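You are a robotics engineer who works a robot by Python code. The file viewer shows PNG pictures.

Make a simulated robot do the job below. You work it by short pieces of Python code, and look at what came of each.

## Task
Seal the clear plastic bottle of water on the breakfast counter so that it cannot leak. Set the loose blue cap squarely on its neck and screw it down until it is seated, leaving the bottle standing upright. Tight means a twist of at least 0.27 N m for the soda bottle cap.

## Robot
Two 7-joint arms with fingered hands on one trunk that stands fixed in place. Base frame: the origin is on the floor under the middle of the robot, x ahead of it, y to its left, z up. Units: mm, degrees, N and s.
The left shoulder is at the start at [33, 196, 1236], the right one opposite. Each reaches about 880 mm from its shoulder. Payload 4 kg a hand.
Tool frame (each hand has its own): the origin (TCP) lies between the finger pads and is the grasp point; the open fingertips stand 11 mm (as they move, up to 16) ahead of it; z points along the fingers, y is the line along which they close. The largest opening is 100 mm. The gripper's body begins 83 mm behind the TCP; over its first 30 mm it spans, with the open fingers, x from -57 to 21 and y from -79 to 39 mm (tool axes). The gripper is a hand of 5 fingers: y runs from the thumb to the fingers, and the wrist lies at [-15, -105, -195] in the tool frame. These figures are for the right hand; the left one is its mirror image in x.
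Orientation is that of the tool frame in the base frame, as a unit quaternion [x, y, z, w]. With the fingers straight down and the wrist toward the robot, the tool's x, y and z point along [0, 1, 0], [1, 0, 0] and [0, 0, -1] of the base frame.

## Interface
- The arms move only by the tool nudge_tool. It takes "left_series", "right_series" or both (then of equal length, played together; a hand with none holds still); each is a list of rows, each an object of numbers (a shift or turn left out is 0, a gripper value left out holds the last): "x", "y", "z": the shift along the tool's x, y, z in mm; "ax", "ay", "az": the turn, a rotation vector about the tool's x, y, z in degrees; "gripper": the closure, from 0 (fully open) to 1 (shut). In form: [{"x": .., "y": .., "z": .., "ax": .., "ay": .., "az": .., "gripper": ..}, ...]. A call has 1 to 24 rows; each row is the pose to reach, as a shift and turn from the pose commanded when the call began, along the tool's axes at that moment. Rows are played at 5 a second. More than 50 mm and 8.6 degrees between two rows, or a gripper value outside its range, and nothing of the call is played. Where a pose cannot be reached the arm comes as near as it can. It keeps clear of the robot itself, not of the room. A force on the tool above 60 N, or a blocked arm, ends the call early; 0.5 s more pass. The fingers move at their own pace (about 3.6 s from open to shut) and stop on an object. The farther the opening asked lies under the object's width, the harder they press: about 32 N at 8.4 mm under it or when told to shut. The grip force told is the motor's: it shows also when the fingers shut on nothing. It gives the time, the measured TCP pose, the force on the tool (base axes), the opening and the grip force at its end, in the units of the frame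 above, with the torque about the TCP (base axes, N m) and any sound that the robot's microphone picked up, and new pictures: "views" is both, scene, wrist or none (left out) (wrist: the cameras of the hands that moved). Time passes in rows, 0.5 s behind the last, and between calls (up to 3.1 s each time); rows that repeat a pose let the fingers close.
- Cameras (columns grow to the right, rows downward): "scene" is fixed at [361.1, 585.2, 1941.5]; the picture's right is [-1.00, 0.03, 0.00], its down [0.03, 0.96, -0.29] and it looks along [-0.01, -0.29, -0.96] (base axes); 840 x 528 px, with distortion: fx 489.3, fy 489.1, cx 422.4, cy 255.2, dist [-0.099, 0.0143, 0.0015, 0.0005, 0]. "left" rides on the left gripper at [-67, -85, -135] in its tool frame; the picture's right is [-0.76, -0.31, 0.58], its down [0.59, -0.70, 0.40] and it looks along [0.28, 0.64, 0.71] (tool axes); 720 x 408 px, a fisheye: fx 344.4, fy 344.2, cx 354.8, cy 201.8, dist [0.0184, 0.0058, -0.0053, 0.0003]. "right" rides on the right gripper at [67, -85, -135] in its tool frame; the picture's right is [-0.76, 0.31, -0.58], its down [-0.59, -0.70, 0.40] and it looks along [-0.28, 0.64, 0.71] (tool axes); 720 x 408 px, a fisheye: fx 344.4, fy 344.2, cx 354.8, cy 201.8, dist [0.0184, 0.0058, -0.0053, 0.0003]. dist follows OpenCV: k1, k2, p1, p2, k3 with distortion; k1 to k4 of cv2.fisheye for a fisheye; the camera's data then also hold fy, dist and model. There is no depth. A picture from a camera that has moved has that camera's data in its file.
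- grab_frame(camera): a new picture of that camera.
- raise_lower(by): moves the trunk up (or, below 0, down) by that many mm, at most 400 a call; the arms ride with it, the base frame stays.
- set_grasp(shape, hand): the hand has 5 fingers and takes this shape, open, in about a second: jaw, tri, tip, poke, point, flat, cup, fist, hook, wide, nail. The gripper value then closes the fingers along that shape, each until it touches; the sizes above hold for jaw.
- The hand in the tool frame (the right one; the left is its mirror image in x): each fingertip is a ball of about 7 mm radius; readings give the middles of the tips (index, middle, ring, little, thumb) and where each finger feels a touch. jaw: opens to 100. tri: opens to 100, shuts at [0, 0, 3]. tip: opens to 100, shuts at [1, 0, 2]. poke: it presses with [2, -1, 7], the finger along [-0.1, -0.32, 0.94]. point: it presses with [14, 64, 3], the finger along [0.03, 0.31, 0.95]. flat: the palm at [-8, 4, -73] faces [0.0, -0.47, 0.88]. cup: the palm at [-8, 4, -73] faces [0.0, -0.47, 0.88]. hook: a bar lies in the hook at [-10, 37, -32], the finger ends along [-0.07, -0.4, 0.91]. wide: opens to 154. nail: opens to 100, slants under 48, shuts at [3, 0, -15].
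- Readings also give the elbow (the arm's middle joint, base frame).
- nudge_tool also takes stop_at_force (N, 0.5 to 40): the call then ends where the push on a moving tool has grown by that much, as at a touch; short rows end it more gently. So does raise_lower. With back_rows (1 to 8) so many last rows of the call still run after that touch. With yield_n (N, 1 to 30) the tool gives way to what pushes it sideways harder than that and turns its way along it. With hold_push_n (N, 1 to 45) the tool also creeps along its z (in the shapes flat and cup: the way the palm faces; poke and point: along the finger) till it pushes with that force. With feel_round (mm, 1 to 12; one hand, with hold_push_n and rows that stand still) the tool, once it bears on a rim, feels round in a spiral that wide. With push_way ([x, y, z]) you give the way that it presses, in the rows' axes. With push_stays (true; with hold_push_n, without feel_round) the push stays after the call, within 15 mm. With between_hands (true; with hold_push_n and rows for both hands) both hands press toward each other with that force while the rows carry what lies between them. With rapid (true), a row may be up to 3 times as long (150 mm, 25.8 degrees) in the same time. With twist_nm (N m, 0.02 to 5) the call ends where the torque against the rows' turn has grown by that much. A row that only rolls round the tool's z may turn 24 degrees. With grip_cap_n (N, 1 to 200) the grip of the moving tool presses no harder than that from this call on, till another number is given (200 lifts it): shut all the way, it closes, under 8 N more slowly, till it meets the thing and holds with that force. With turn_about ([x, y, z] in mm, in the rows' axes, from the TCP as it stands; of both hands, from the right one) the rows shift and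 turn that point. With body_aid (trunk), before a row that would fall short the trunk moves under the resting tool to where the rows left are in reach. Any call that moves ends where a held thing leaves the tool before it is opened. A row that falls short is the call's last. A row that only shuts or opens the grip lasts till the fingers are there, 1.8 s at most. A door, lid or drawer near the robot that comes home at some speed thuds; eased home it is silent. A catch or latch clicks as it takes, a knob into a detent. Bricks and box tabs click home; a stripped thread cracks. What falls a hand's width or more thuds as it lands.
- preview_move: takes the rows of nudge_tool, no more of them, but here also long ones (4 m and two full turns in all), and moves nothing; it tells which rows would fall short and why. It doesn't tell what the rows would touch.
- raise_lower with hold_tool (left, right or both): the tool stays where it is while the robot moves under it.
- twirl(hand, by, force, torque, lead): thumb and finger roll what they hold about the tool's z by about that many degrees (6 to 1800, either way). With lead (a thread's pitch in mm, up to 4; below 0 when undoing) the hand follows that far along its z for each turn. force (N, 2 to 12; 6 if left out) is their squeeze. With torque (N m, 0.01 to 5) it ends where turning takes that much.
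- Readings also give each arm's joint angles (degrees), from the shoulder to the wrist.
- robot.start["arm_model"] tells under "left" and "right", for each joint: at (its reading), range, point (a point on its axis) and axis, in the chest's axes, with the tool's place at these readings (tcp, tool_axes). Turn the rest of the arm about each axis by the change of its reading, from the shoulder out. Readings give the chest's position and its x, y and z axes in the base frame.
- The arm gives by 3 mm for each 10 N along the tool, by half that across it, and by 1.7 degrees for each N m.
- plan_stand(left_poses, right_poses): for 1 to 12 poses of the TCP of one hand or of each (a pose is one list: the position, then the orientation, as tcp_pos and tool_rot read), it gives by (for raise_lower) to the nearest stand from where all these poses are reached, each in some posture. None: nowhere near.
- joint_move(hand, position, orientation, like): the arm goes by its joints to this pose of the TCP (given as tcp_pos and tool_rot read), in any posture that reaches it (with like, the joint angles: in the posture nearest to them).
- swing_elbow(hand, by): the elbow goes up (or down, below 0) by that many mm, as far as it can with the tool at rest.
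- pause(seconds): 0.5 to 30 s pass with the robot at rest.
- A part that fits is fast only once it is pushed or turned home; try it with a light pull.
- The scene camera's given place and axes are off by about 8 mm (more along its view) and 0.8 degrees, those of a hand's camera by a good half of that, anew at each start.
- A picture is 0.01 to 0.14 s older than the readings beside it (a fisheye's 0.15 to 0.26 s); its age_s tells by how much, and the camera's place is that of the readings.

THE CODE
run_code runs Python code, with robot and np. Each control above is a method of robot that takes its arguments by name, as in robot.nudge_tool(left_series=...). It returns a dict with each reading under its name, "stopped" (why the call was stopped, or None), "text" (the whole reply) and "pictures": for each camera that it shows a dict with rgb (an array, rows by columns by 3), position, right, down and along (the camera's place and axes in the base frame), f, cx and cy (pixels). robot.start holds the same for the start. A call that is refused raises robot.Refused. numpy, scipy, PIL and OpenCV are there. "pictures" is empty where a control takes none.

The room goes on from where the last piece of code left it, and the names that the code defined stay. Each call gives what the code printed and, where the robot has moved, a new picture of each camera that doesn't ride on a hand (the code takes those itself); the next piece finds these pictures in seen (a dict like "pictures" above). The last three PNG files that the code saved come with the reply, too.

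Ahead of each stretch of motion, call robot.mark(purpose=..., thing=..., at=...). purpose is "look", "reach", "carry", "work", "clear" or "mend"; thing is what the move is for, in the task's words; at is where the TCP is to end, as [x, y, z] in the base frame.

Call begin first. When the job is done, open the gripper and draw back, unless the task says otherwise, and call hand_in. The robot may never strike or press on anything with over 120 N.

Request:
begin()

```text
The code runs in /workdir/runs/start0.
time_s: 0.0
left_tcp_pos: [435.3, 447.5, 1225.1]
left_tool_rot: [0.708, 0.706, 0.0, -0.002]
left_contact_force: [-0.8, -0.2, -0.1]
left_wrist_torque: [0.0, 0.01, -0.04]
left_grip_width: 99.9
left_gripper_force: 0.1
left_shape: jaw
left_fingertips: [[-6.1, 54.5, 0.1], [10.3, 57.1, 3.9], [28.1, 58.0, 0.3], [43.0, 52.4, -21.0], [0.7, -58.0, 3.3]]
left_joint angles: [44.4, 76.3, 2.0, 108.5, 78.9, -100.7, 17.7]
left_elbow: [108.2, 530.2, 1197.1]
right_tcp_pos: [528.5, 35.9, 1250.0]
right_tool_rot: [0.707, 0.707, -0.001, 0.0]
right_contact_force: [-0.2, -0.2, 0.2]
right_wrist_torque: [0.0, -0.02, -0.03]
right_grip_width: 99.9
right_gripper_force: 0.0
right_shape: jaw
right_fingertips: [[5.7, 55.0, -0.4], [-11.9, 56.6, 4.2], [-28.2, 57.1, -0.3], [-42.5, 53.2, -20.7], [0.1, -58.1, 3.5]]
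right_joint angles: [116.1, 19.1, -83.1, 96.2, -102.6, 93.7, -104.1]
right_elbow: [334.6, -280.3, 1374.7]
trunk travel left (down, up): [-433.0, 313.0]
chest position: [22.3, 0.0, 1236.8]
chest axes: [[0.9987, 0.0, -0.0502], [-0.0001, 1.0, -0.0002], [0.0502, 0.0002, 0.9987]]
at 0 s; pictures: scene
```

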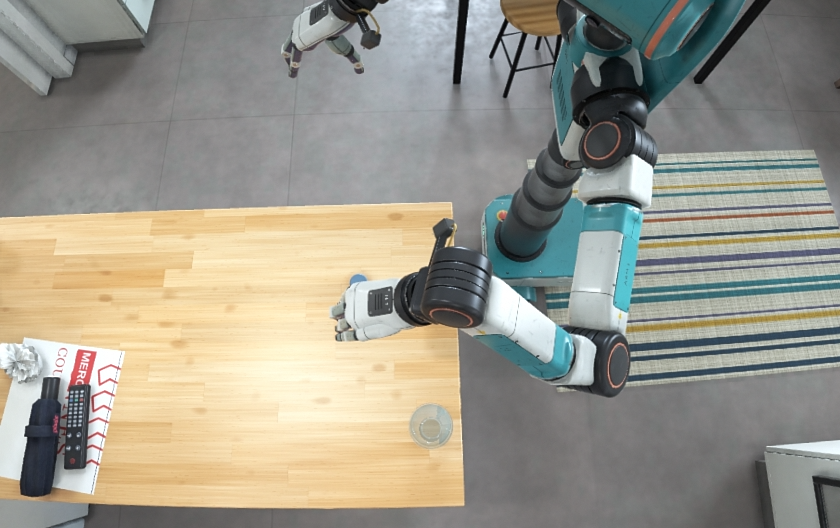

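```python
import cv2, json
from PIL import Image
print(robot.start.keys())
print(robot.start['arm_model'])
P={}
for c in ['scene','left','right']:
    r=robot.grab_frame(camera=c)
    p=r['pictures'][c]; P[c]=p
    print(c,{k:v for k,v in p.items() if k!='rgb'})
    im=Image.fromarray(p['rgb'])
    im=im.resize((im.width*2,im.height*2),Image.LANCZOS)
    im.save(f'{c}0.png')
print(r['text'])
```

```text
dict_keys(['stopped', 'text', 'time_s', 'left_tcp_pos', 'left_tool_rot', 'left_contact_force', 'left_wrist_torque', 'left_grip_width', 'left_gripper_force', 'left_shape', 'left_fingertips', 'left_joint angles', 'left_elbow', 'right_tcp_pos', 'right_tool_rot', 'right_contact_force', 'right_wrist_torque', 'right_grip_width', 'right_gripper_force', 'right_shape', 'right_fingertips', 'right_joint angles', 'right_elbow', 'trunk travel left (down, up)', 'chest position', 'chest axes', 'pictures', 'arm_model'])
{'left': {'at': [44.44, 76.26, 2.02, 108.51, 78.94, -100.65, 17.69], 'range': [[-66.0, 170.0], [-23.0, 147.0], [-147.0, 147.0], [2.0, 144.0], [-164.0, 164.0], [-115.0, 115.0], [-172.0, 172.0]], 'point': [[10.7, 125.0, 0.1], [10.7, 196.0, 0.1], [28.0, 296.0, -17.2], [89.0, 529.6, -35.4], [160.9, 527.3, 42.3], [289.1, 462.5, 202.8], [324.6, 462.6, 160.8]], 'axis': [[0.0, -1.0, -0.0002], [0.7087, -0.0001, 0.7055], [-0.1676, -0.9714, 0.1682], [0.7098, -0.2373, -0.6632], [-0.5956, 0.3005, -0.745], [-0.2329, -0.9522, -0.1979], [-0.6454, -0.0009, 0.7638]], 'slides': [False, False, False, False, False, False, False], 'tcp': [405.0, 447.8, 14.0], 'tool_axes': [[0.0009, 1.0, 0.0019], [0.9984, -0.001, 0.0558], [0.0558, 0.0018, -0.9984]]}, 'right': {'at': [116.14, 19.12, -83.11, 96.2, -102.64, 93.67, -104.1], 'range': [[-66.0, 170.0], [-23.0, 147.0], [-147.0, 147.0], [2.0, 144.0], [-164.0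, 164.0], [-115.0, 115.0], [-172.0, 172.0]], 'point': [[10.7, -125.4, 0.1], [10.7, -196.4, 0.1], [97.7, -230.1, 43.6], [307.9, -280.3, 152.8], [348.9, -189.0, 187.3], [380.0, 19.5, 231.6], [415.6, 19.5, 189.6]], 'axis': [[0.0, -1.0, -0.0002], [0.4473, 0.0001, -0.8944], [0.8451, -0.3275, 0.4226], [-0.4792, -0.1135, 0.8703], [0.1445, 0.9679, 0.2058], [-0.7399, 0.2438, -0.627], [0.6464, -0.0004, -0.763]], 'slides': [False, False, False, False, False, False, False], 'tcp': [496.2, 34.5, 43.0], 'tool_axes': [[0.0003, 1.0, -0.0002], [0.9984, -0.0003, 0.0571], [0.0571, -0.0002, -0.9984]]}}
scene {'position': array([ 361.1,  585.2, 1941.5]), 'right': array([-0.9995,  0.0306,  0.    ]), 'down': array([ 0.0293,  0.9568, -0.2892]), 'along': array([-0.0088, -0.2891, -0.9573]), 'f': 489.3, 'cx': 422.4, 'cy': 255.2, 'fy': 489.1, 'dist': array([-0.099 ,  0.0143,  0.0015,  0.0005,  0.    ]), 'model': 'radial', 'age_s': 0.118}
left {'position': array([ 351.5,  382.8, 1360.1]), 'right': array([-0.3081, -0.7562, -0.5773]), 'down': array([-0.7037,  0.5895, -0.3966]), 'along': array([ 0.6402,  0.284 , -0.7137]), 'f': 344.4, 'cx': 354.8, 'cy': 201.8, 'fy': 344.2, 'dist': array([ 0.0184,  0.0058, -0.0053,  0.0003]), 'model': 'fisheye', 'age_s': 0.189}
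right {'position': array([ 443.8,  102.2, 1384.1]), 'right': array([ 0.3057, -0.7567,  0.5778]), 'down': array([-0.7039, -0.5883, -0.3981]), 'along': array([ 0.6411, -0.285 , -0.7126]), 'f': 344.4, 'cx': 354.8, 'cy': 201.8, 'fy': 344.2, 'dist': array([ 0.0184,  0.0058, -0.0053,  0.0003]), 'model': 'fisheye', 'age_s': 0.248}
taken
at 0 s; pictures: scene0.png, left0.png, right0.png
```

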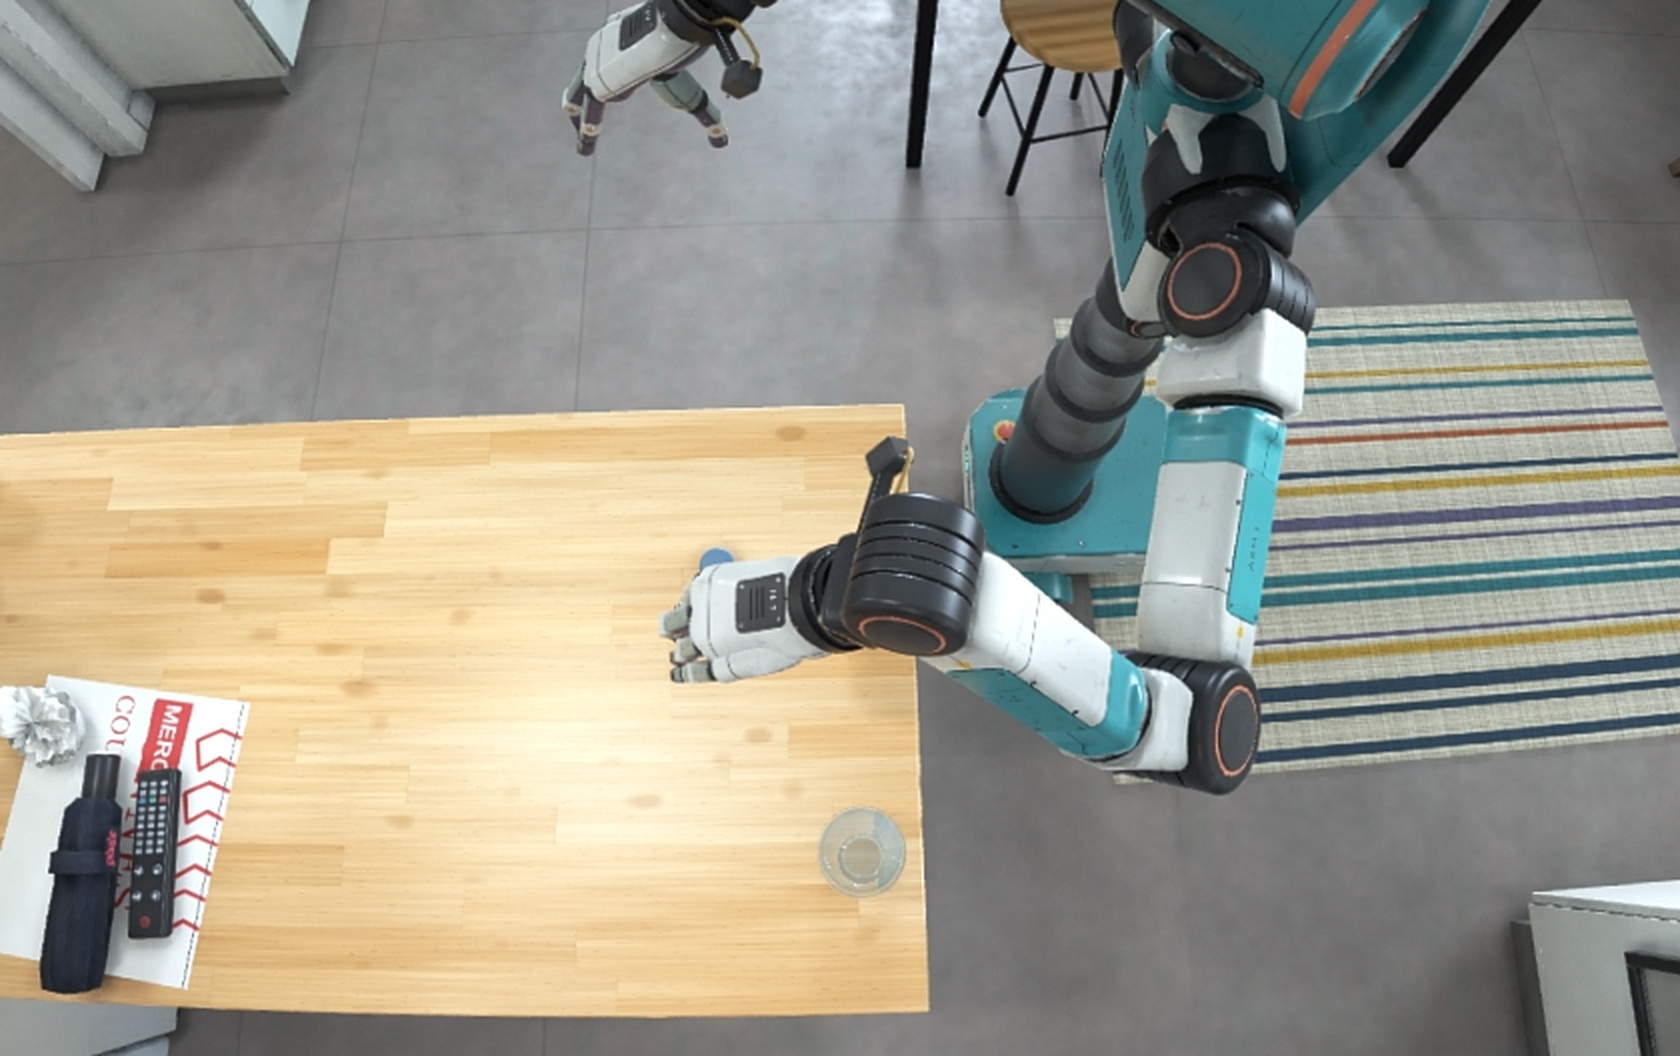

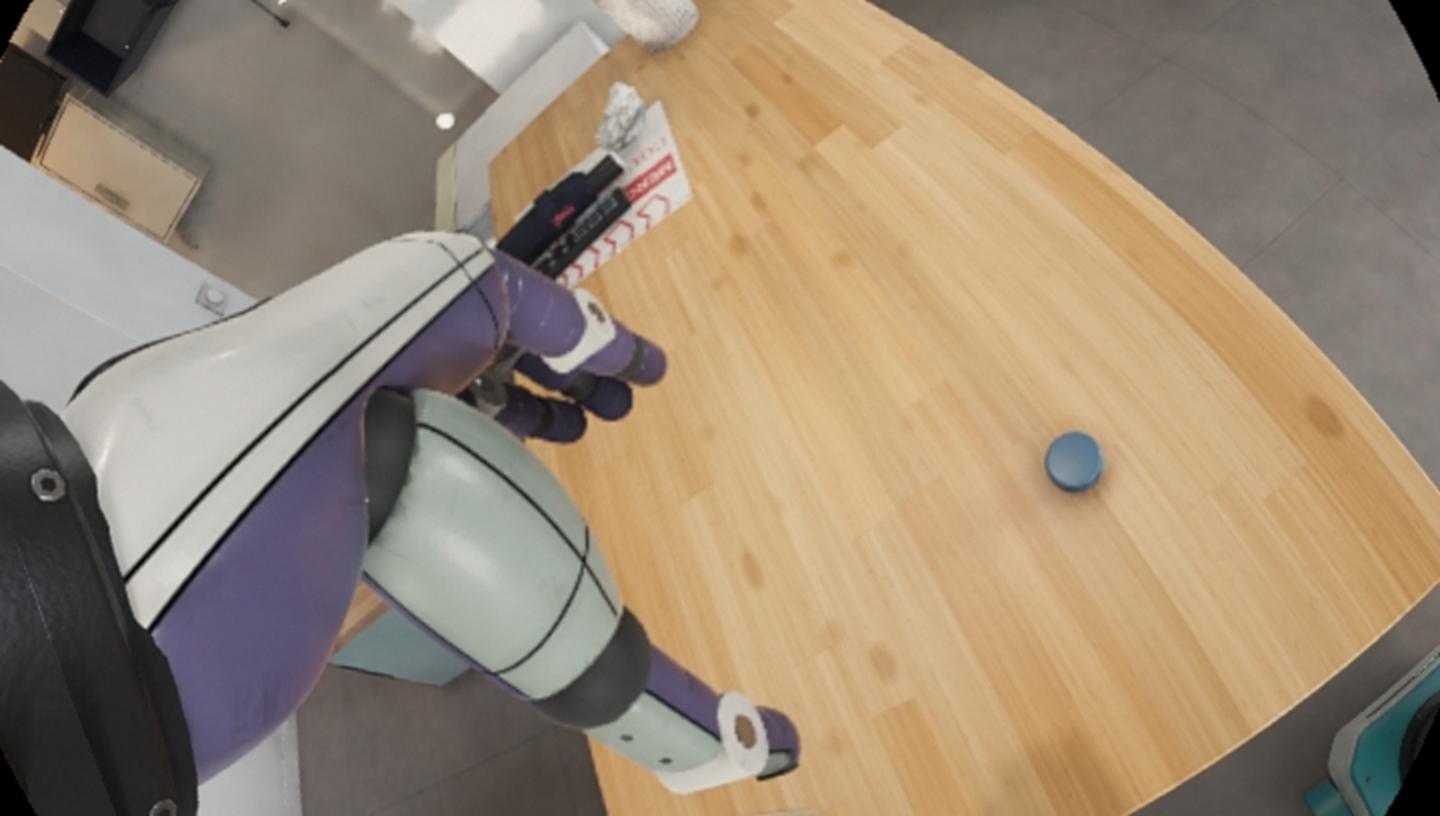

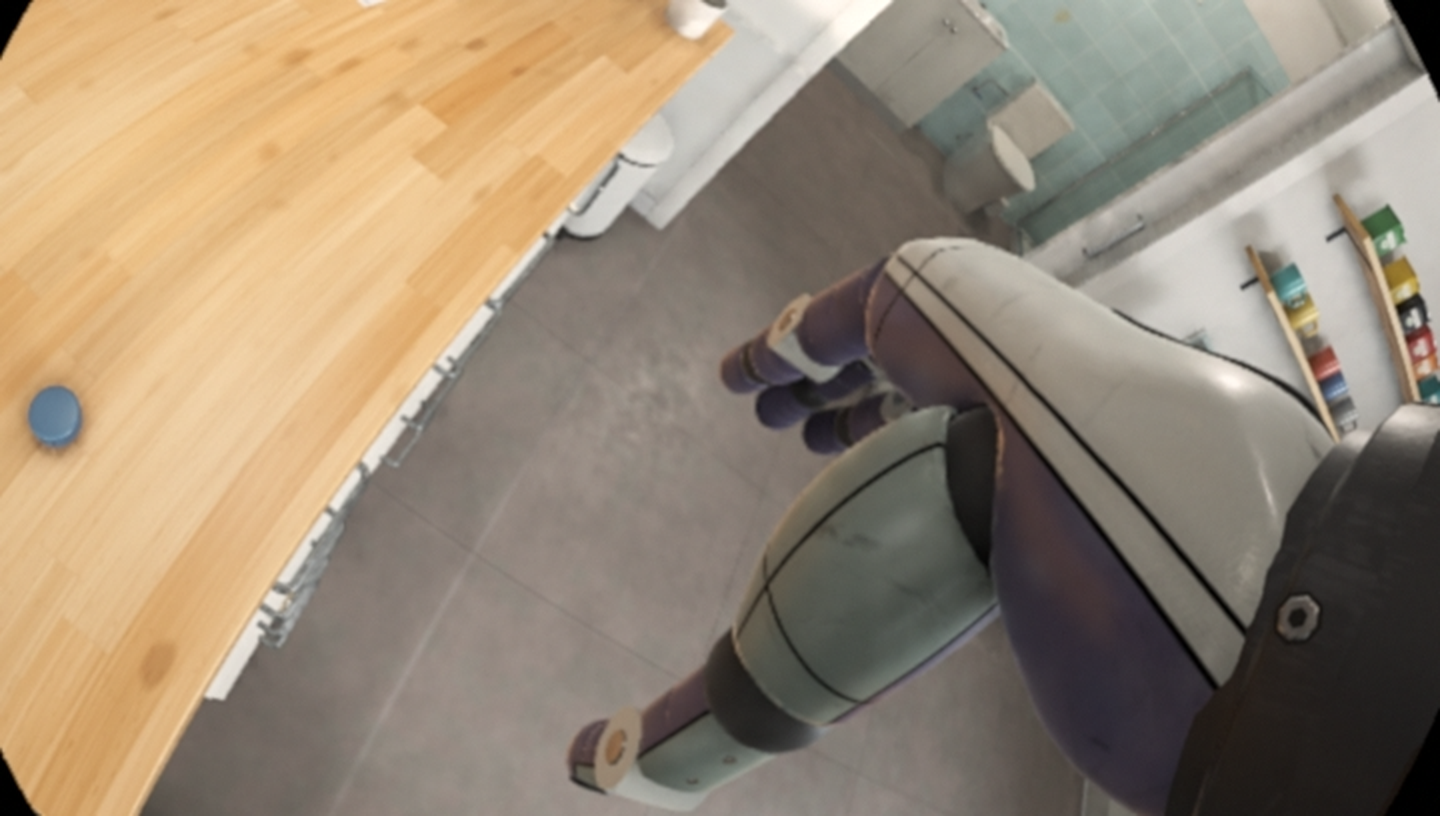

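```python
from scipy.spatial.transform import Rotation as Rot
np.set_printoptions(precision=2,suppress=True,linewidth=150)
def Kof(p): return np.array([[p['f'],0,p['cx']],[0,p.get('fy',p['f']),p['cy']],[0,0,1.]])
def Rof(p): return np.array([p['right'],p['down'],p['along']]).T
def ray(p,u,v):
    pt=np.array([[[u,v]]],float)
    if p['model']=='fisheye': n=cv2.fisheye.undistortPoints(pt,Kof(p),np.array(p['dist'],float))
    else: n=cv2.undistortPoints(pt,Kof(p),np.array(p['dist'],float))
    d=Rof(p)@np.array([*n[0,0],1.]); return np.array(p['position'],float),d/np.linalg.norm(d)
def proj(p,X):
    X=np.atleast_2d(np.array(X,float)); c=(X-p['position'])@Rof(p)
    if p['model']=='fisheye':
        r=np.hypot(c[:,0],c[:,1]); th=np.arctan2(r,c[:,2]); k=p['dist']
        td=th*(1+k[0]*th**2+k[1]*th**4+k[2]*th**6+k[3]*th**8)
        return np.c_[p['cx']+p['f']*td*c[:,0]/r,p['cy']+p['fy']*td*c[:,1]/r]
    o,_=cv2.projectPoints(c,np.zeros(3),np.zeros(3),Kof(p),np.array(p['dist'],float)); return o[:,0]
def tri(rays):
    A=np.zeros((3,3));b=np.zeros(3)
    for o,d in rays:
        M=np.eye(3)-np.outer(d,d);A+=M;b+=M@o
    X=np.linalg.solve(A,b)
    return X,[np.linalg.norm(np.cross(X-o,d)) for o,d in rays]
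def onz(p,u,v,z):
    o,d=ray(p,u,v); return o+d*(z-o[2])/d[2]
def crop(p,u,v,w,s,name,h=None):
    h=h or w
    im=Image.fromarray(p['rgb']).crop((u-w,v-h,u+w,v+h)).resize((2*w*s,2*h*s),Image.BICUBIC); im.save(name); return im
h=lambda a:(a-0.5)/2
def R2(c,u,v): return ray(P[c],h(u),h(v))
print('cap',tri([R2('left',1074,459),R2('right',54,415),R2('scene',716,564)]))
print('cap LR',tri([R2('left',1074,459),R2('right',54,415)]))
print('knot',tri([R2('left',1325,416),R2('right',157,664),R2('scene',791,433)]))
print('knot LR',tri([R2('left',1325,416),R2('right',157,664)]))
print('knot2',tri([R2('left',842,259),R2('right',269,151),R2('scene',459,617)]))
print('knot3',tri([R2('left',882,662),R2('scene',759,735)]))
print('knot4',tri([R2('left',751,568),R2('scene',645,801)]))
crop(P['scene'],431,426,40,12,'a.png');crop(P['left'],537,231,30,14,'b.png');crop(P['right'],30,208,30,14,'c.png')
```

```text
cap (array([505.31, 333.67, 916.86]), [np.float64(11.324909625866795), np.float64(5.912143492178813), np.float64(12.63402549061023)])
cap LR (array([515.12, 337.54, 903.24]), [np.float64(4.734143553740061), np.float64(4.73414355374)])
knot (array([424.38, 177.67, 896.57]), [np.float64(10.143573199122523), np.float64(4.576952755268849), np.float64(13.953566210163167)])
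knot LR (array([431.61, 178.32, 890.76]), [np.float64(3.200483883260617), np.float64(3.2004838832607083)])
knot2 (array([783.03, 380.42, 913.66]), [np.float64(9.632370309151952), np.float64(8.674045480255105), np.float64(9.872231972554557)])
knot3 (array([452.62, 512.3 , 953.99]), [np.float64(8.861700974042193), np.float64(8.861700974042073)])
knot4 (array([564.64, 572.75, 947.86]), [np.float64(7.689709928380152), np.float64(7.689709928380277)])
at 0 s; pictures: a.png, b.png, c.png
```

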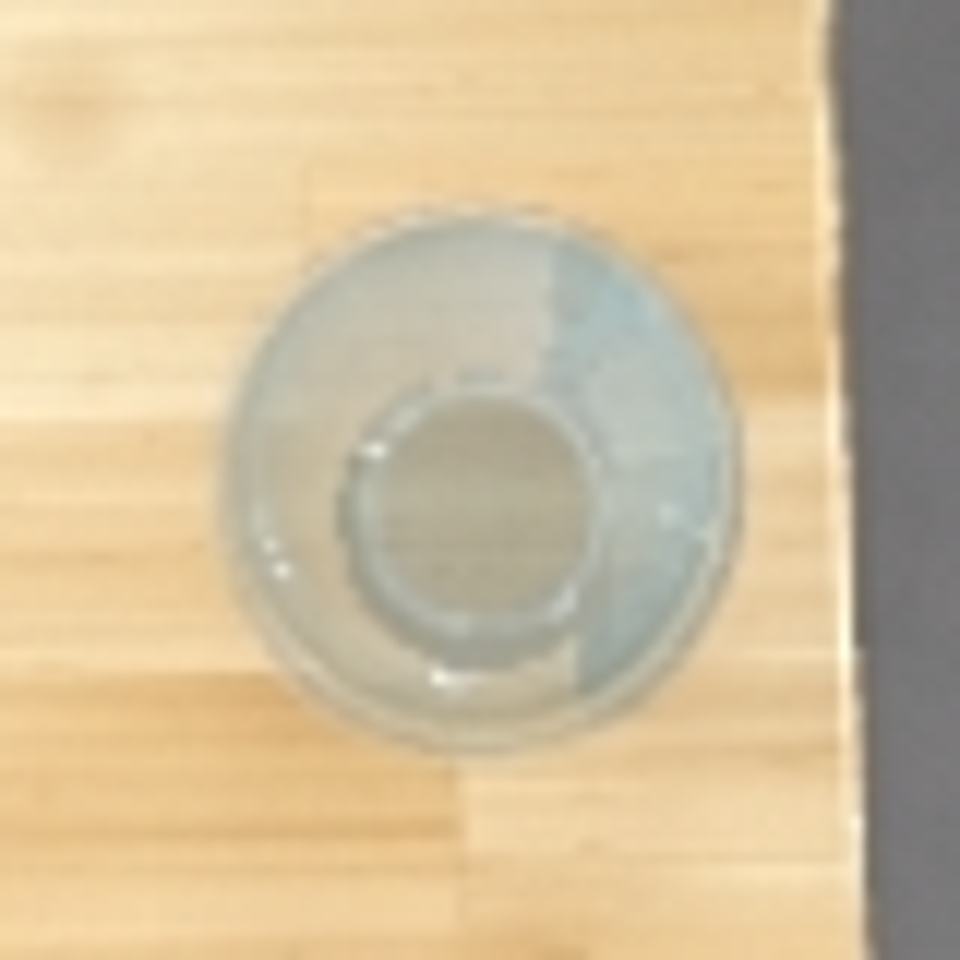

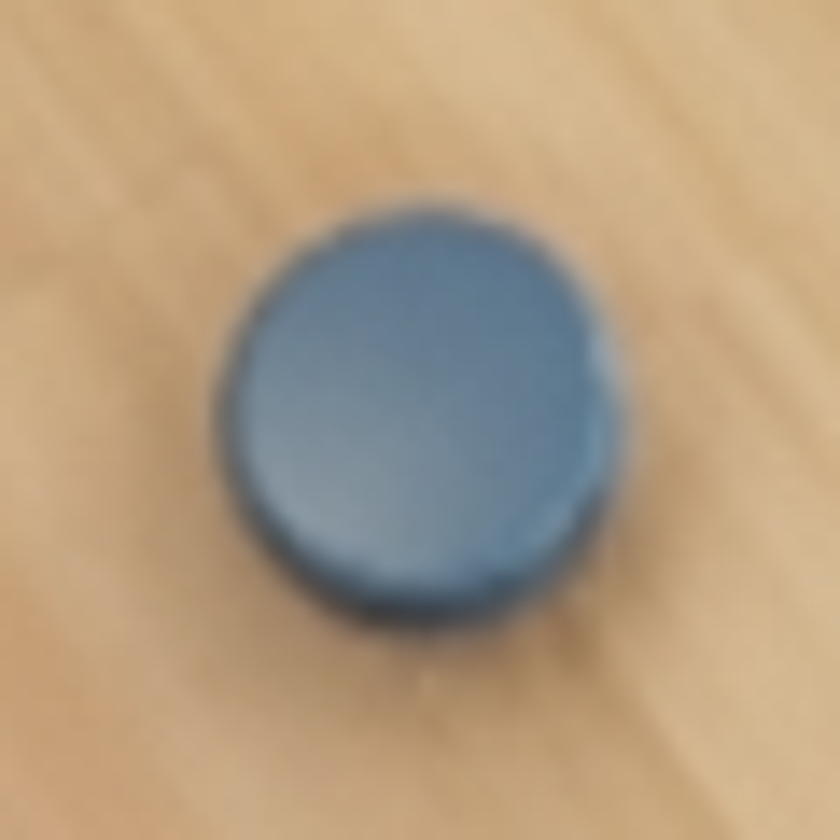

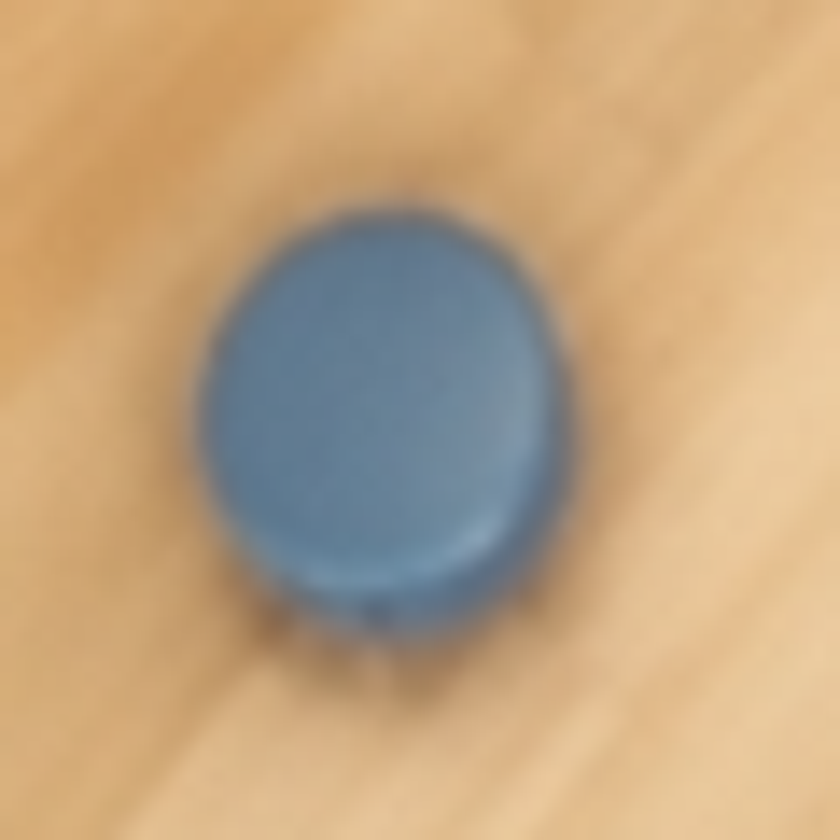

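```python
def rect(p,z,x0=250,x1=1150,y0=120,y1=820,s=1.0):
    xs=np.arange(x0,x1,s);ys=np.arange(y0,y1,s)
    X,Y=np.meshgrid(xs,ys)
    uv=proj(p,np.c_[X.ravel(),Y.ravel(),np.full(X.size,z)]).astype(np.float32)
    return cv2.remap(p['rgb'],uv[:,0].reshape(X.shape),uv[:,1].reshape(X.shape),cv2.INTER_CUBIC)
for c in P: Image.fromarray(rect(P[c],895)).save(f'r_{c}.png')
for z in [895,950,1000,1050,1100,1150]:
    a=onz(P['scene'],391+222/12-.5,386+485/12-.5,z);b=onz(P['scene'],391+745/12-.5,386+480/12-.5,z)
    n1=onz(P['scene'],391+358/12-.5,386+508/12-.5,z);n2=onz(P['scene'],391+608/12-.5,386+508/12-.5,z)
    print(z,(a+b)/2,np.linalg.norm(a-b),(n1+n2)/2,np.linalg.norm(n1-n2))
print([onz(P['scene'],u,v,895) for u,v in [(452,202),(464,505)]])
```

```text
895 [345.53 633.2  895.  ] 89.00831826286871 [345.77 637.34 895.  ] 42.49820201217253
950 [346.35 630.68 950.  ] 84.33038467045812 [346.58 634.6  950.  ] 40.26466057818356
1000 [ 347.09  628.39 1000.  ] 80.07771776826654 [ 347.31  632.11 1000.  ] 38.23416836546627
1050 [ 347.84  626.09 1050.  ] 75.82505086607503 [ 348.04  629.61 1050.  ] 36.20367615274903
1100 [ 348.58  623.8  1100.  ] 71.57238396388347 [ 348.77  627.12 1100.  ] 34.173183940031734
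1150 [ 349.33  621.51 1150.  ] 67.31971706169196 [ 349.51  624.63 1150.  ] 32.1426917273145
[array([279.08, 142.62, 895.  ]), array([285.13, 787.57, 895.  ])]
at 0 s; pictures: r_scene.png, r_left.png, r_right.png
```

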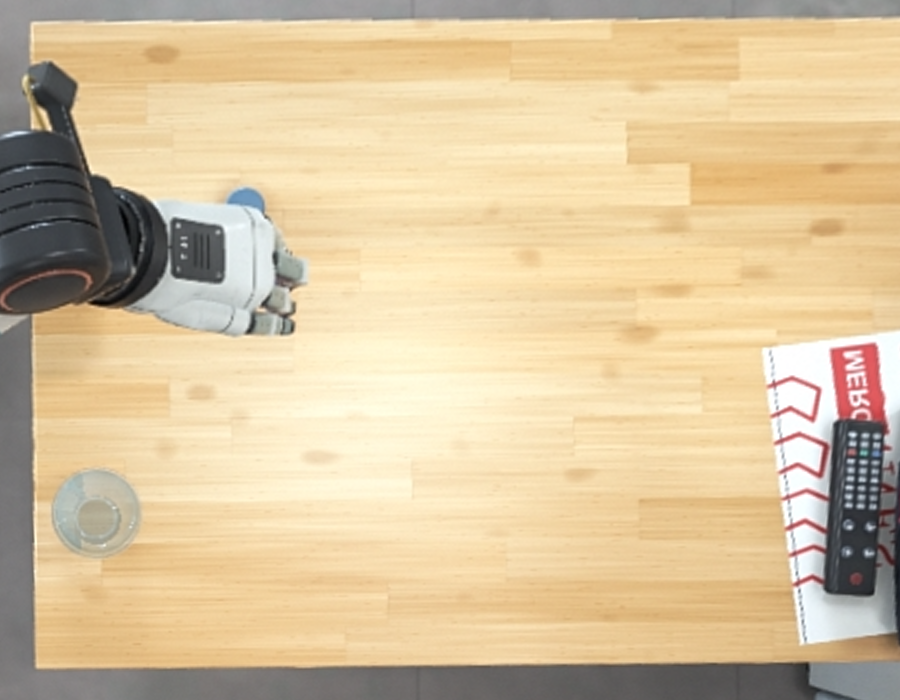

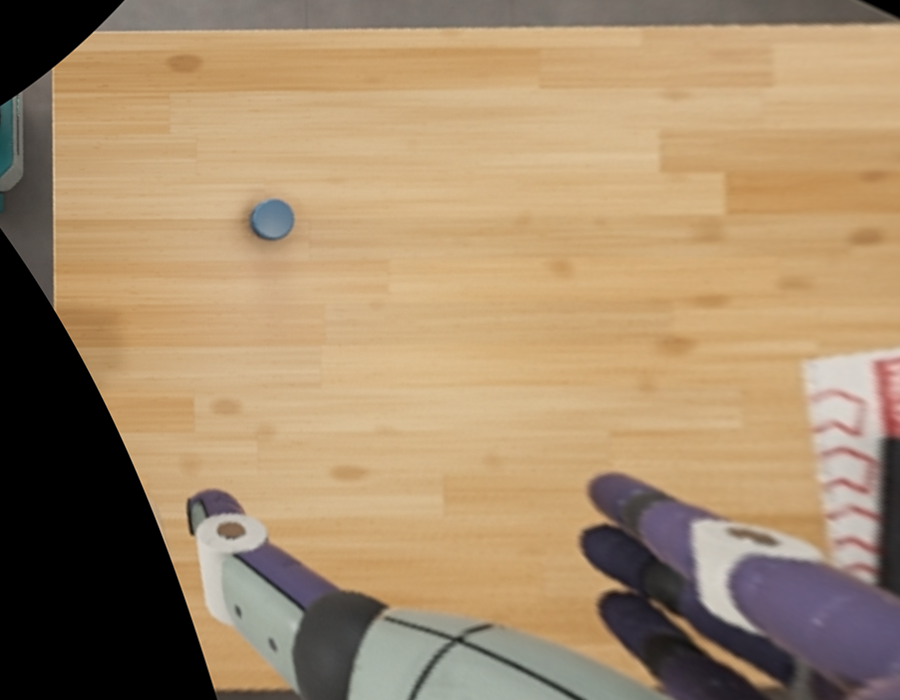

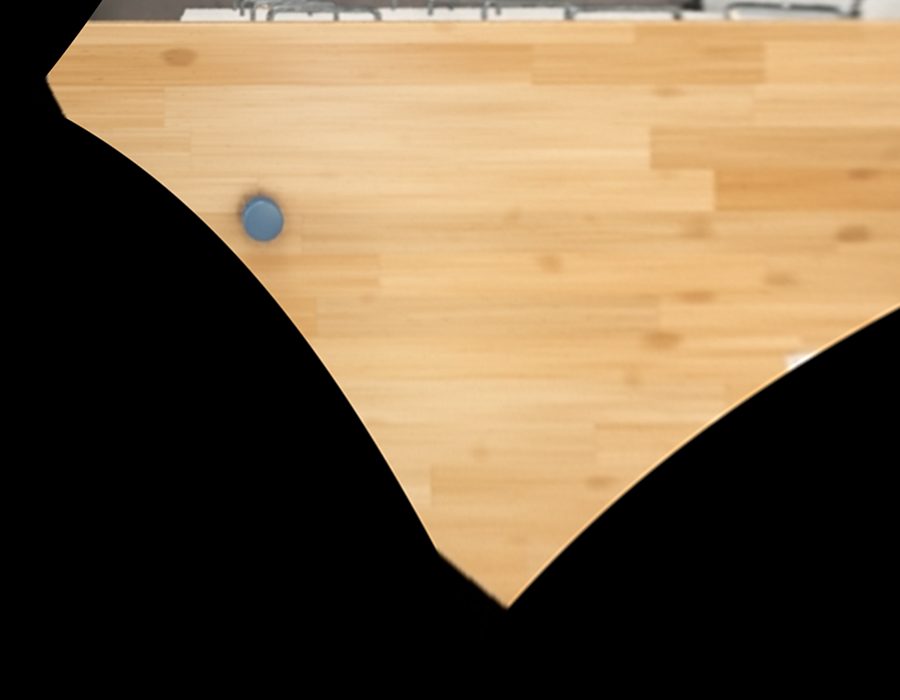

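```python
from scipy.optimize import least_squares
CAL={c:np.zeros(6) for c in ['scene','left','right']}
for c in P: P[c]['cam']=c
def cor(p,cal=None):
    k=(cal or CAL)[p['cam']]
    U,_,Vt=np.linalg.svd(Rof(p));R=U@Vt
    q=dict(p); R2_=R@Rot.from_rotvec(np.radians(k[3:])).as_matrix()
    q['position']=np.array(p['position'])+R@k[:3];q['right'],q['down'],q['along']=R2_.T
    return q
def patch(p,z,x,y,w,s=1.0):
    g=cv2.cvtColor(rect(p,z,x-w,x+w+s/2,y-w,y+w+s/2,s),cv2.COLOR_RGB2GRAY).astype(np.float32)
    bad=g<60
    g=np.log(g+1)
    return cv2.GaussianBlur(g,(0,0),1.5/s)-cv2.GaussianBlur(g,(0,0),8/s),bad
def match(pa,pb,z,x,y,dx=0,dy=0,w=26,sr=12):
    A,ba=patch(pa,z,x,y,w+10);A=A[10:-10,10:-10];B,bb=patch(pb,z,x+dx,y+dy,w+sr+5);B=B[5:-5,5:-5]
    if ba.any() or bb[8:-8,8:-8].any(): return None
    m=cv2.matchTemplate(B,A,cv2.TM_CCOEFF_NORMED);_,mx,_,(i,j)=cv2.minMaxLoc(m)
    if i in(0,2*sr) or j in(0,2*sr): return None
    fi=i+0.5*(m[j,i-1]-m[j,i+1])/(m[j,i-1]-2*m[j,i]+m[j,i+1]);fj=j+0.5*(m[j-1,i]-m[j+1,i])/(m[j-1,i]-2*m[j,i]+m[j+1,i])
    return x+dx+fi-sr,y+dy+fj-sr,mx
LM=[(184,70),(170,125),(197,155),(540,85),(660,135),(724,175),(724,210),(773,80),(676,96),(560,267),(522,220),(707,232),(865,236),(873,176),(794,283),(707,300),(677,345),(647,385),(388,265),(325,308),(226,406),(194,405),(265,431),(190,455),(348,472),(443,480),(493,461),(610,425),(741,415)]
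LM=[(250+a,120+b) for a,b in LM]
OBS=[] # (picture, landmark index, uv)
for i,(x,y) in enumerate(LM):
    o=[]
    for c,dx,dy in [('right',-5-(x-430)*0.01,-5+(y-180)*0.01),('scene',-22-(x-430)*0.026,-12)]:
        m=match(P['left'],P[c],895,x,y,dx,dy)
        if m and m[2]>0.75: o.append((P[c],i,proj(P[c],[m[0],m[1],895])[0]))
        print(i,c,None if m is None else np.array([m[0]-x,m[1]-y,m[2]]),end=' | ')
    print()
    OBS+=o+[(P['left'],i,proj(P['left'],[x,y,895])[0])]
ZT=895
def solve(extra=None):
    global CAL,ZT,LMX
    n=len(LM)
    def unpack(v): return {'scene':v[0:6],'left':v[6:12],'right':v[12:18]},v[18],v[19:19+2*n].reshape(-1,2)
    groups={}
    for p,i,uv in OBS: groups.setdefault(id(p),[p,[],[]]);groups[id(p)][1].append(i);groups[id(p)][2].append(uv)
    def f(v):
        cal,z,L=unpack(v);r=[]
        for p,ii,uv in groups.values():
            r.append(((proj(cor(p,cal),np.c_[L[ii],np.full(len(ii),z)])-np.array(uv))/0.4).ravel())
        r.append(cal['scene']/np.array([5,5,9,.5,.5,.5]))
        for c in['left','right']: r.append(cal[c]/np.array([3,3,4,.3,.3,.3]))
        r.append((L-np.array(LM)).ravel()/300)
        if extra: r.append(extra(cal))
        return np.concatenate(r)
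    s=least_squares(f,np.r_[CAL['scene'],CAL['left'],CAL['right'],ZT,np.ravel(LM)],loss='soft_l1',f_scale=2)
    CAL,ZT,LMX=unpack(s.x); sd=np.sqrt(np.diag(np.linalg.inv(s.jac.T@s.jac)))
    print(CAL,ZT,'rms',np.sqrt(np.mean(s.fun**2)),'sd',sd[:21])
solve()
```

```text
0 right [-5.46 -6.18  0.99] | 0 scene [-22.89  -9.33   0.98] | 
1 right [-5.45 -6.42  0.97] | 1 scene [-23.37  -9.5    0.95] | 
2 right None | 2 scene [-23.62  -9.92   0.96] | 
3 right [-7.51 -3.8   0.98] | 3 scene [-29.59  -8.09   0.96] | 
4 right [-9.65 -3.27  0.97] | 4 scene [-33.16  -8.21   0.95] | 
5 right [-10.71  -3.16   0.98] | 5 scene [-35.22  -8.6    0.96] | 
6 right [-11.08  -3.39   0.98] | 6 scene [-35.38  -9.16   0.97] | 
7 right [-8.46 -2.67  0.97] | 7 scene [-34.09  -6.89   0.96] | 
8 right [-8.1  -3.09  0.97] | 8 scene [-32.14  -7.53   0.96] | 
9 right [-11.06  -4.82   0.98] | 9 scene [-32.29 -10.55   0.96] | 
10 right [-10.    -4.67   0.97] | 10 scene [-30.28  -9.78   0.96] | 
11 right [-11.54  -3.56   0.98] | 11 scene [-35.5   -9.53   0.97] | 
12 right [-13.76  -2.71   0.99] | 12 scene [-40.2   -9.31   0.98] | 
13 right [-12.03  -2.14   0.98] | 13 scene [-39.02  -8.14   0.98] | 
14 right [-13.79  -3.92   0.97] | 14 scene [-38.89 -10.64   0.94] | 
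15 right [-12.94  -4.36   0.99] | 15 scene [-36.63 -11.06   0.99] | 
16 right [-13.78  -5.15   0.98] | 16 scene [-36.69 -12.11   0.97] | 
17 right [-14.08  -6.15   0.96] | 17 scene [-36.07 -13.31   0.96] | 
18 right [-9.24 -6.04  0.98] | 18 scene [-28.32 -10.89   0.97] | 
19 right None | 19 scene None | 
20 right None | 20 scene [-25.06 -14.17   0.98] | 
21 right None | 21 scene [-24.45 -14.09   0.98] | 
22 right None | 22 scene [-26.09 -14.71   0.96] | 
23 right None | 23 scene [-24.67 -15.28   0.92] | 
24 right None | 24 scene [-29.06 -15.95   0.98] | 
25 right None | 25 scene [-31.59 -16.13   0.94] | 
26 right [-12.79  -8.29   0.95] | 26 scene [-32.43 -15.55   0.92] | 
27 right [-14.46  -7.04   0.97] | 27 scene [-35.86 -14.48   0.94] | 
28 right None | 28 scene [-40.3  -14.04   0.92] | 
{'scene': array([-7.73, -1.4 , -5.86, -0.27, -0.56,  0.01]), 'left': array([ 3.52,  2.09, -1.65,  0.02,  0.39, -0.49]), 'right': array([-0.45, -2.16, -1.53, -0.07, -0.01,  0.18])} 901.2317006792141 rms 0.2546966368962726 sd [4.42 4.04 7.35 0.24 0.26 0.21 2.66 2.59 2.83 0.16 0.18 0.18 2.59 2.64 3.05 0.17 0.18 0.19 6.46 2.98 2.73]
at 0 s; pictures: none, as the robot has not moved
```

```python
S=robot.start
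def pose(S,h): return np.array(S[h+'_tcp_pos'],float),Rot.from_quat(S[h+'_tool_rot'])
def tips(S,h):
    p,R=pose(S,h);return p+R.apply(np.array(S[h+'_fingertips']))
def overlay(p,box,s,name,pts=(),curves=(),balls=()):
    q=cor(p);u0,v0,u1,v1=box
    im=np.array(Image.fromarray(p['rgb']).crop(box).resize(((u1-u0)*s,(v1-v0)*s),Image.BICUBIC))
    T=lambda X:np.round(((proj(q,X)+.5-[u0,v0])*s-.5)*16).astype(np.int32)
    for X in pts: cv2.circle(im,tuple(int(a) for a in T(X)[0]),40,(255,0,0),-1,cv2.LINE_AA,4)
    cs=list(curves)
    for X,r in balls:
        d=X-q['position'];d/=np.linalg.norm(d);a=np.cross(d,[.3,.4,.5]);a/=np.linalg.norm(a);b=np.cross(d,a);t=np.linspace(0,6.283,50)[:,None]
        cs.append(X+r*(a*np.cos(t)+b*np.sin(t)))
    for C in cs: cv2.polylines(im,[T(C)],False,(255,0,0),1,cv2.LINE_AA,4)
    Image.fromarray(im).save(name)
def circ(c,r):
    t=np.linspace(0,2*np.pi,90);return np.array(c)+np.c_[r*np.cos(t),r*np.sin(t),0*t]
overlay(P['left'],(240,140,420,408),4,'a.png',balls=[(t,7) for t in tips(S,'left')])
overlay(P['right'],(270,140,450,408),4,'b.png',balls=[(t,7) for t in tips(S,'right')])
overlay(P['scene'],(270,0,400,90),8,'c.png',balls=[(t,7) for t in tips(S,'right')],pts=[P['right']['position']])
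for z in [901,1000,1050,1100]:
    q=cor(P['scene'])
    a=onz(q,391+222/12-.5,386+485/12-.5,z);b=onz(q,391+745/12-.5,386+480/12-.5,z)
    n1=onz(q,391+358/12-.5,386+508/12-.5,z);n2=onz(q,391+608/12-.5,386+508/12-.5,z)
    print(z,(a+b)/2,np.linalg.norm(a-b),(n1+n2)/2,np.linalg.norm(n1-n2))
print('edge',[onz(q,u,v,901) for u,v in [(452,202),(464,505)]])
print('cap',tri([ray(cor(P['left']),507+428/14-.5,201+400/14-.5),ray(cor(P['right']),372/14-.5,178+400/14-.5)]))
def side(hd,pitch=0,hand='left'):
    a=np.radians(hd);b=np.radians(pitch)
    z=np.array([np.cos(a)*np.cos(b),np.sin(a)*np.cos(b),-np.sin(b)]);y=np.array([-np.sin(a),np.cos(a),0])*(1 if hand=='left' else -1)
    return Rot.from_matrix(np.array([np.cross(y,z),y,z]).T)
def down(hd):
    a=np.radians(hd);y=np.array([np.cos(a),np.sin(a),0]);z=np.array([0,0,-1.])
    return Rot.from_matrix(np.array([np.cross(y,z),y,z]).T)
PP=lambda p,R:[float(a) for a in list(p)+list(R.as_quat())]
for hd in [30,60,90]:
    print(hd,'cap',robot.plan_stand(right_poses=[PP([512,333,912],down(hd))])['text'])
    for xy in [(362,632),(362,585),(380,500),(380,400),(380,300)]:
        print(hd,xy,robot.plan_stand(right_poses=[PP([*xy,1100],down(hd))])['text'])
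```

```text
901 [363.11 637.97 901.  ] 89.01618131453702 [363.32 642.11 901.  ] 42.50266496929625
1000 [ 363.65  632.99 1000.  ] 80.59530585804919 [ 363.84  636.74 1000.  ] 38.48193926538623
1050 [ 363.93  630.48 1050.  ] 76.34233845578258 [ 364.11  634.02 1050.  ] 36.45126971795692
1100 [ 364.2   627.96 1100.  ] 72.08937105351596 [ 364.37  631.31 1100.  ] 34.420600170527614
edge [array([298.09, 148.31, 901.  ]), array([302.27, 792.23, 901.  ])]
cap (array([510.35, 334.15, 917.  ]), [np.float64(0.2520901107978735), np.float64(0.2520901107978694)])
30 cap by: -200.0
30 (362, 632) by: None
30 (362, 585) by: None
30 (380, 500) by: None
30 (380, 400) by: None
30 (380, 300) by: 0.0
60 cap by: -200.0
60 (362, 632) by: None
60 (362, 585) by: None
60 (380, 500) by: None
60 (380, 400) by: None
60 (380, 300) by: 0.0
90 cap by: -200.0
90 (362, 632) by: None
90 (362, 585) by: None
90 (380, 500) by: None
90 (380, 400) by: None
90 (380, 300) by: 0.0
at 0 s; pictures: scene, a.png, b.png, c.png
```

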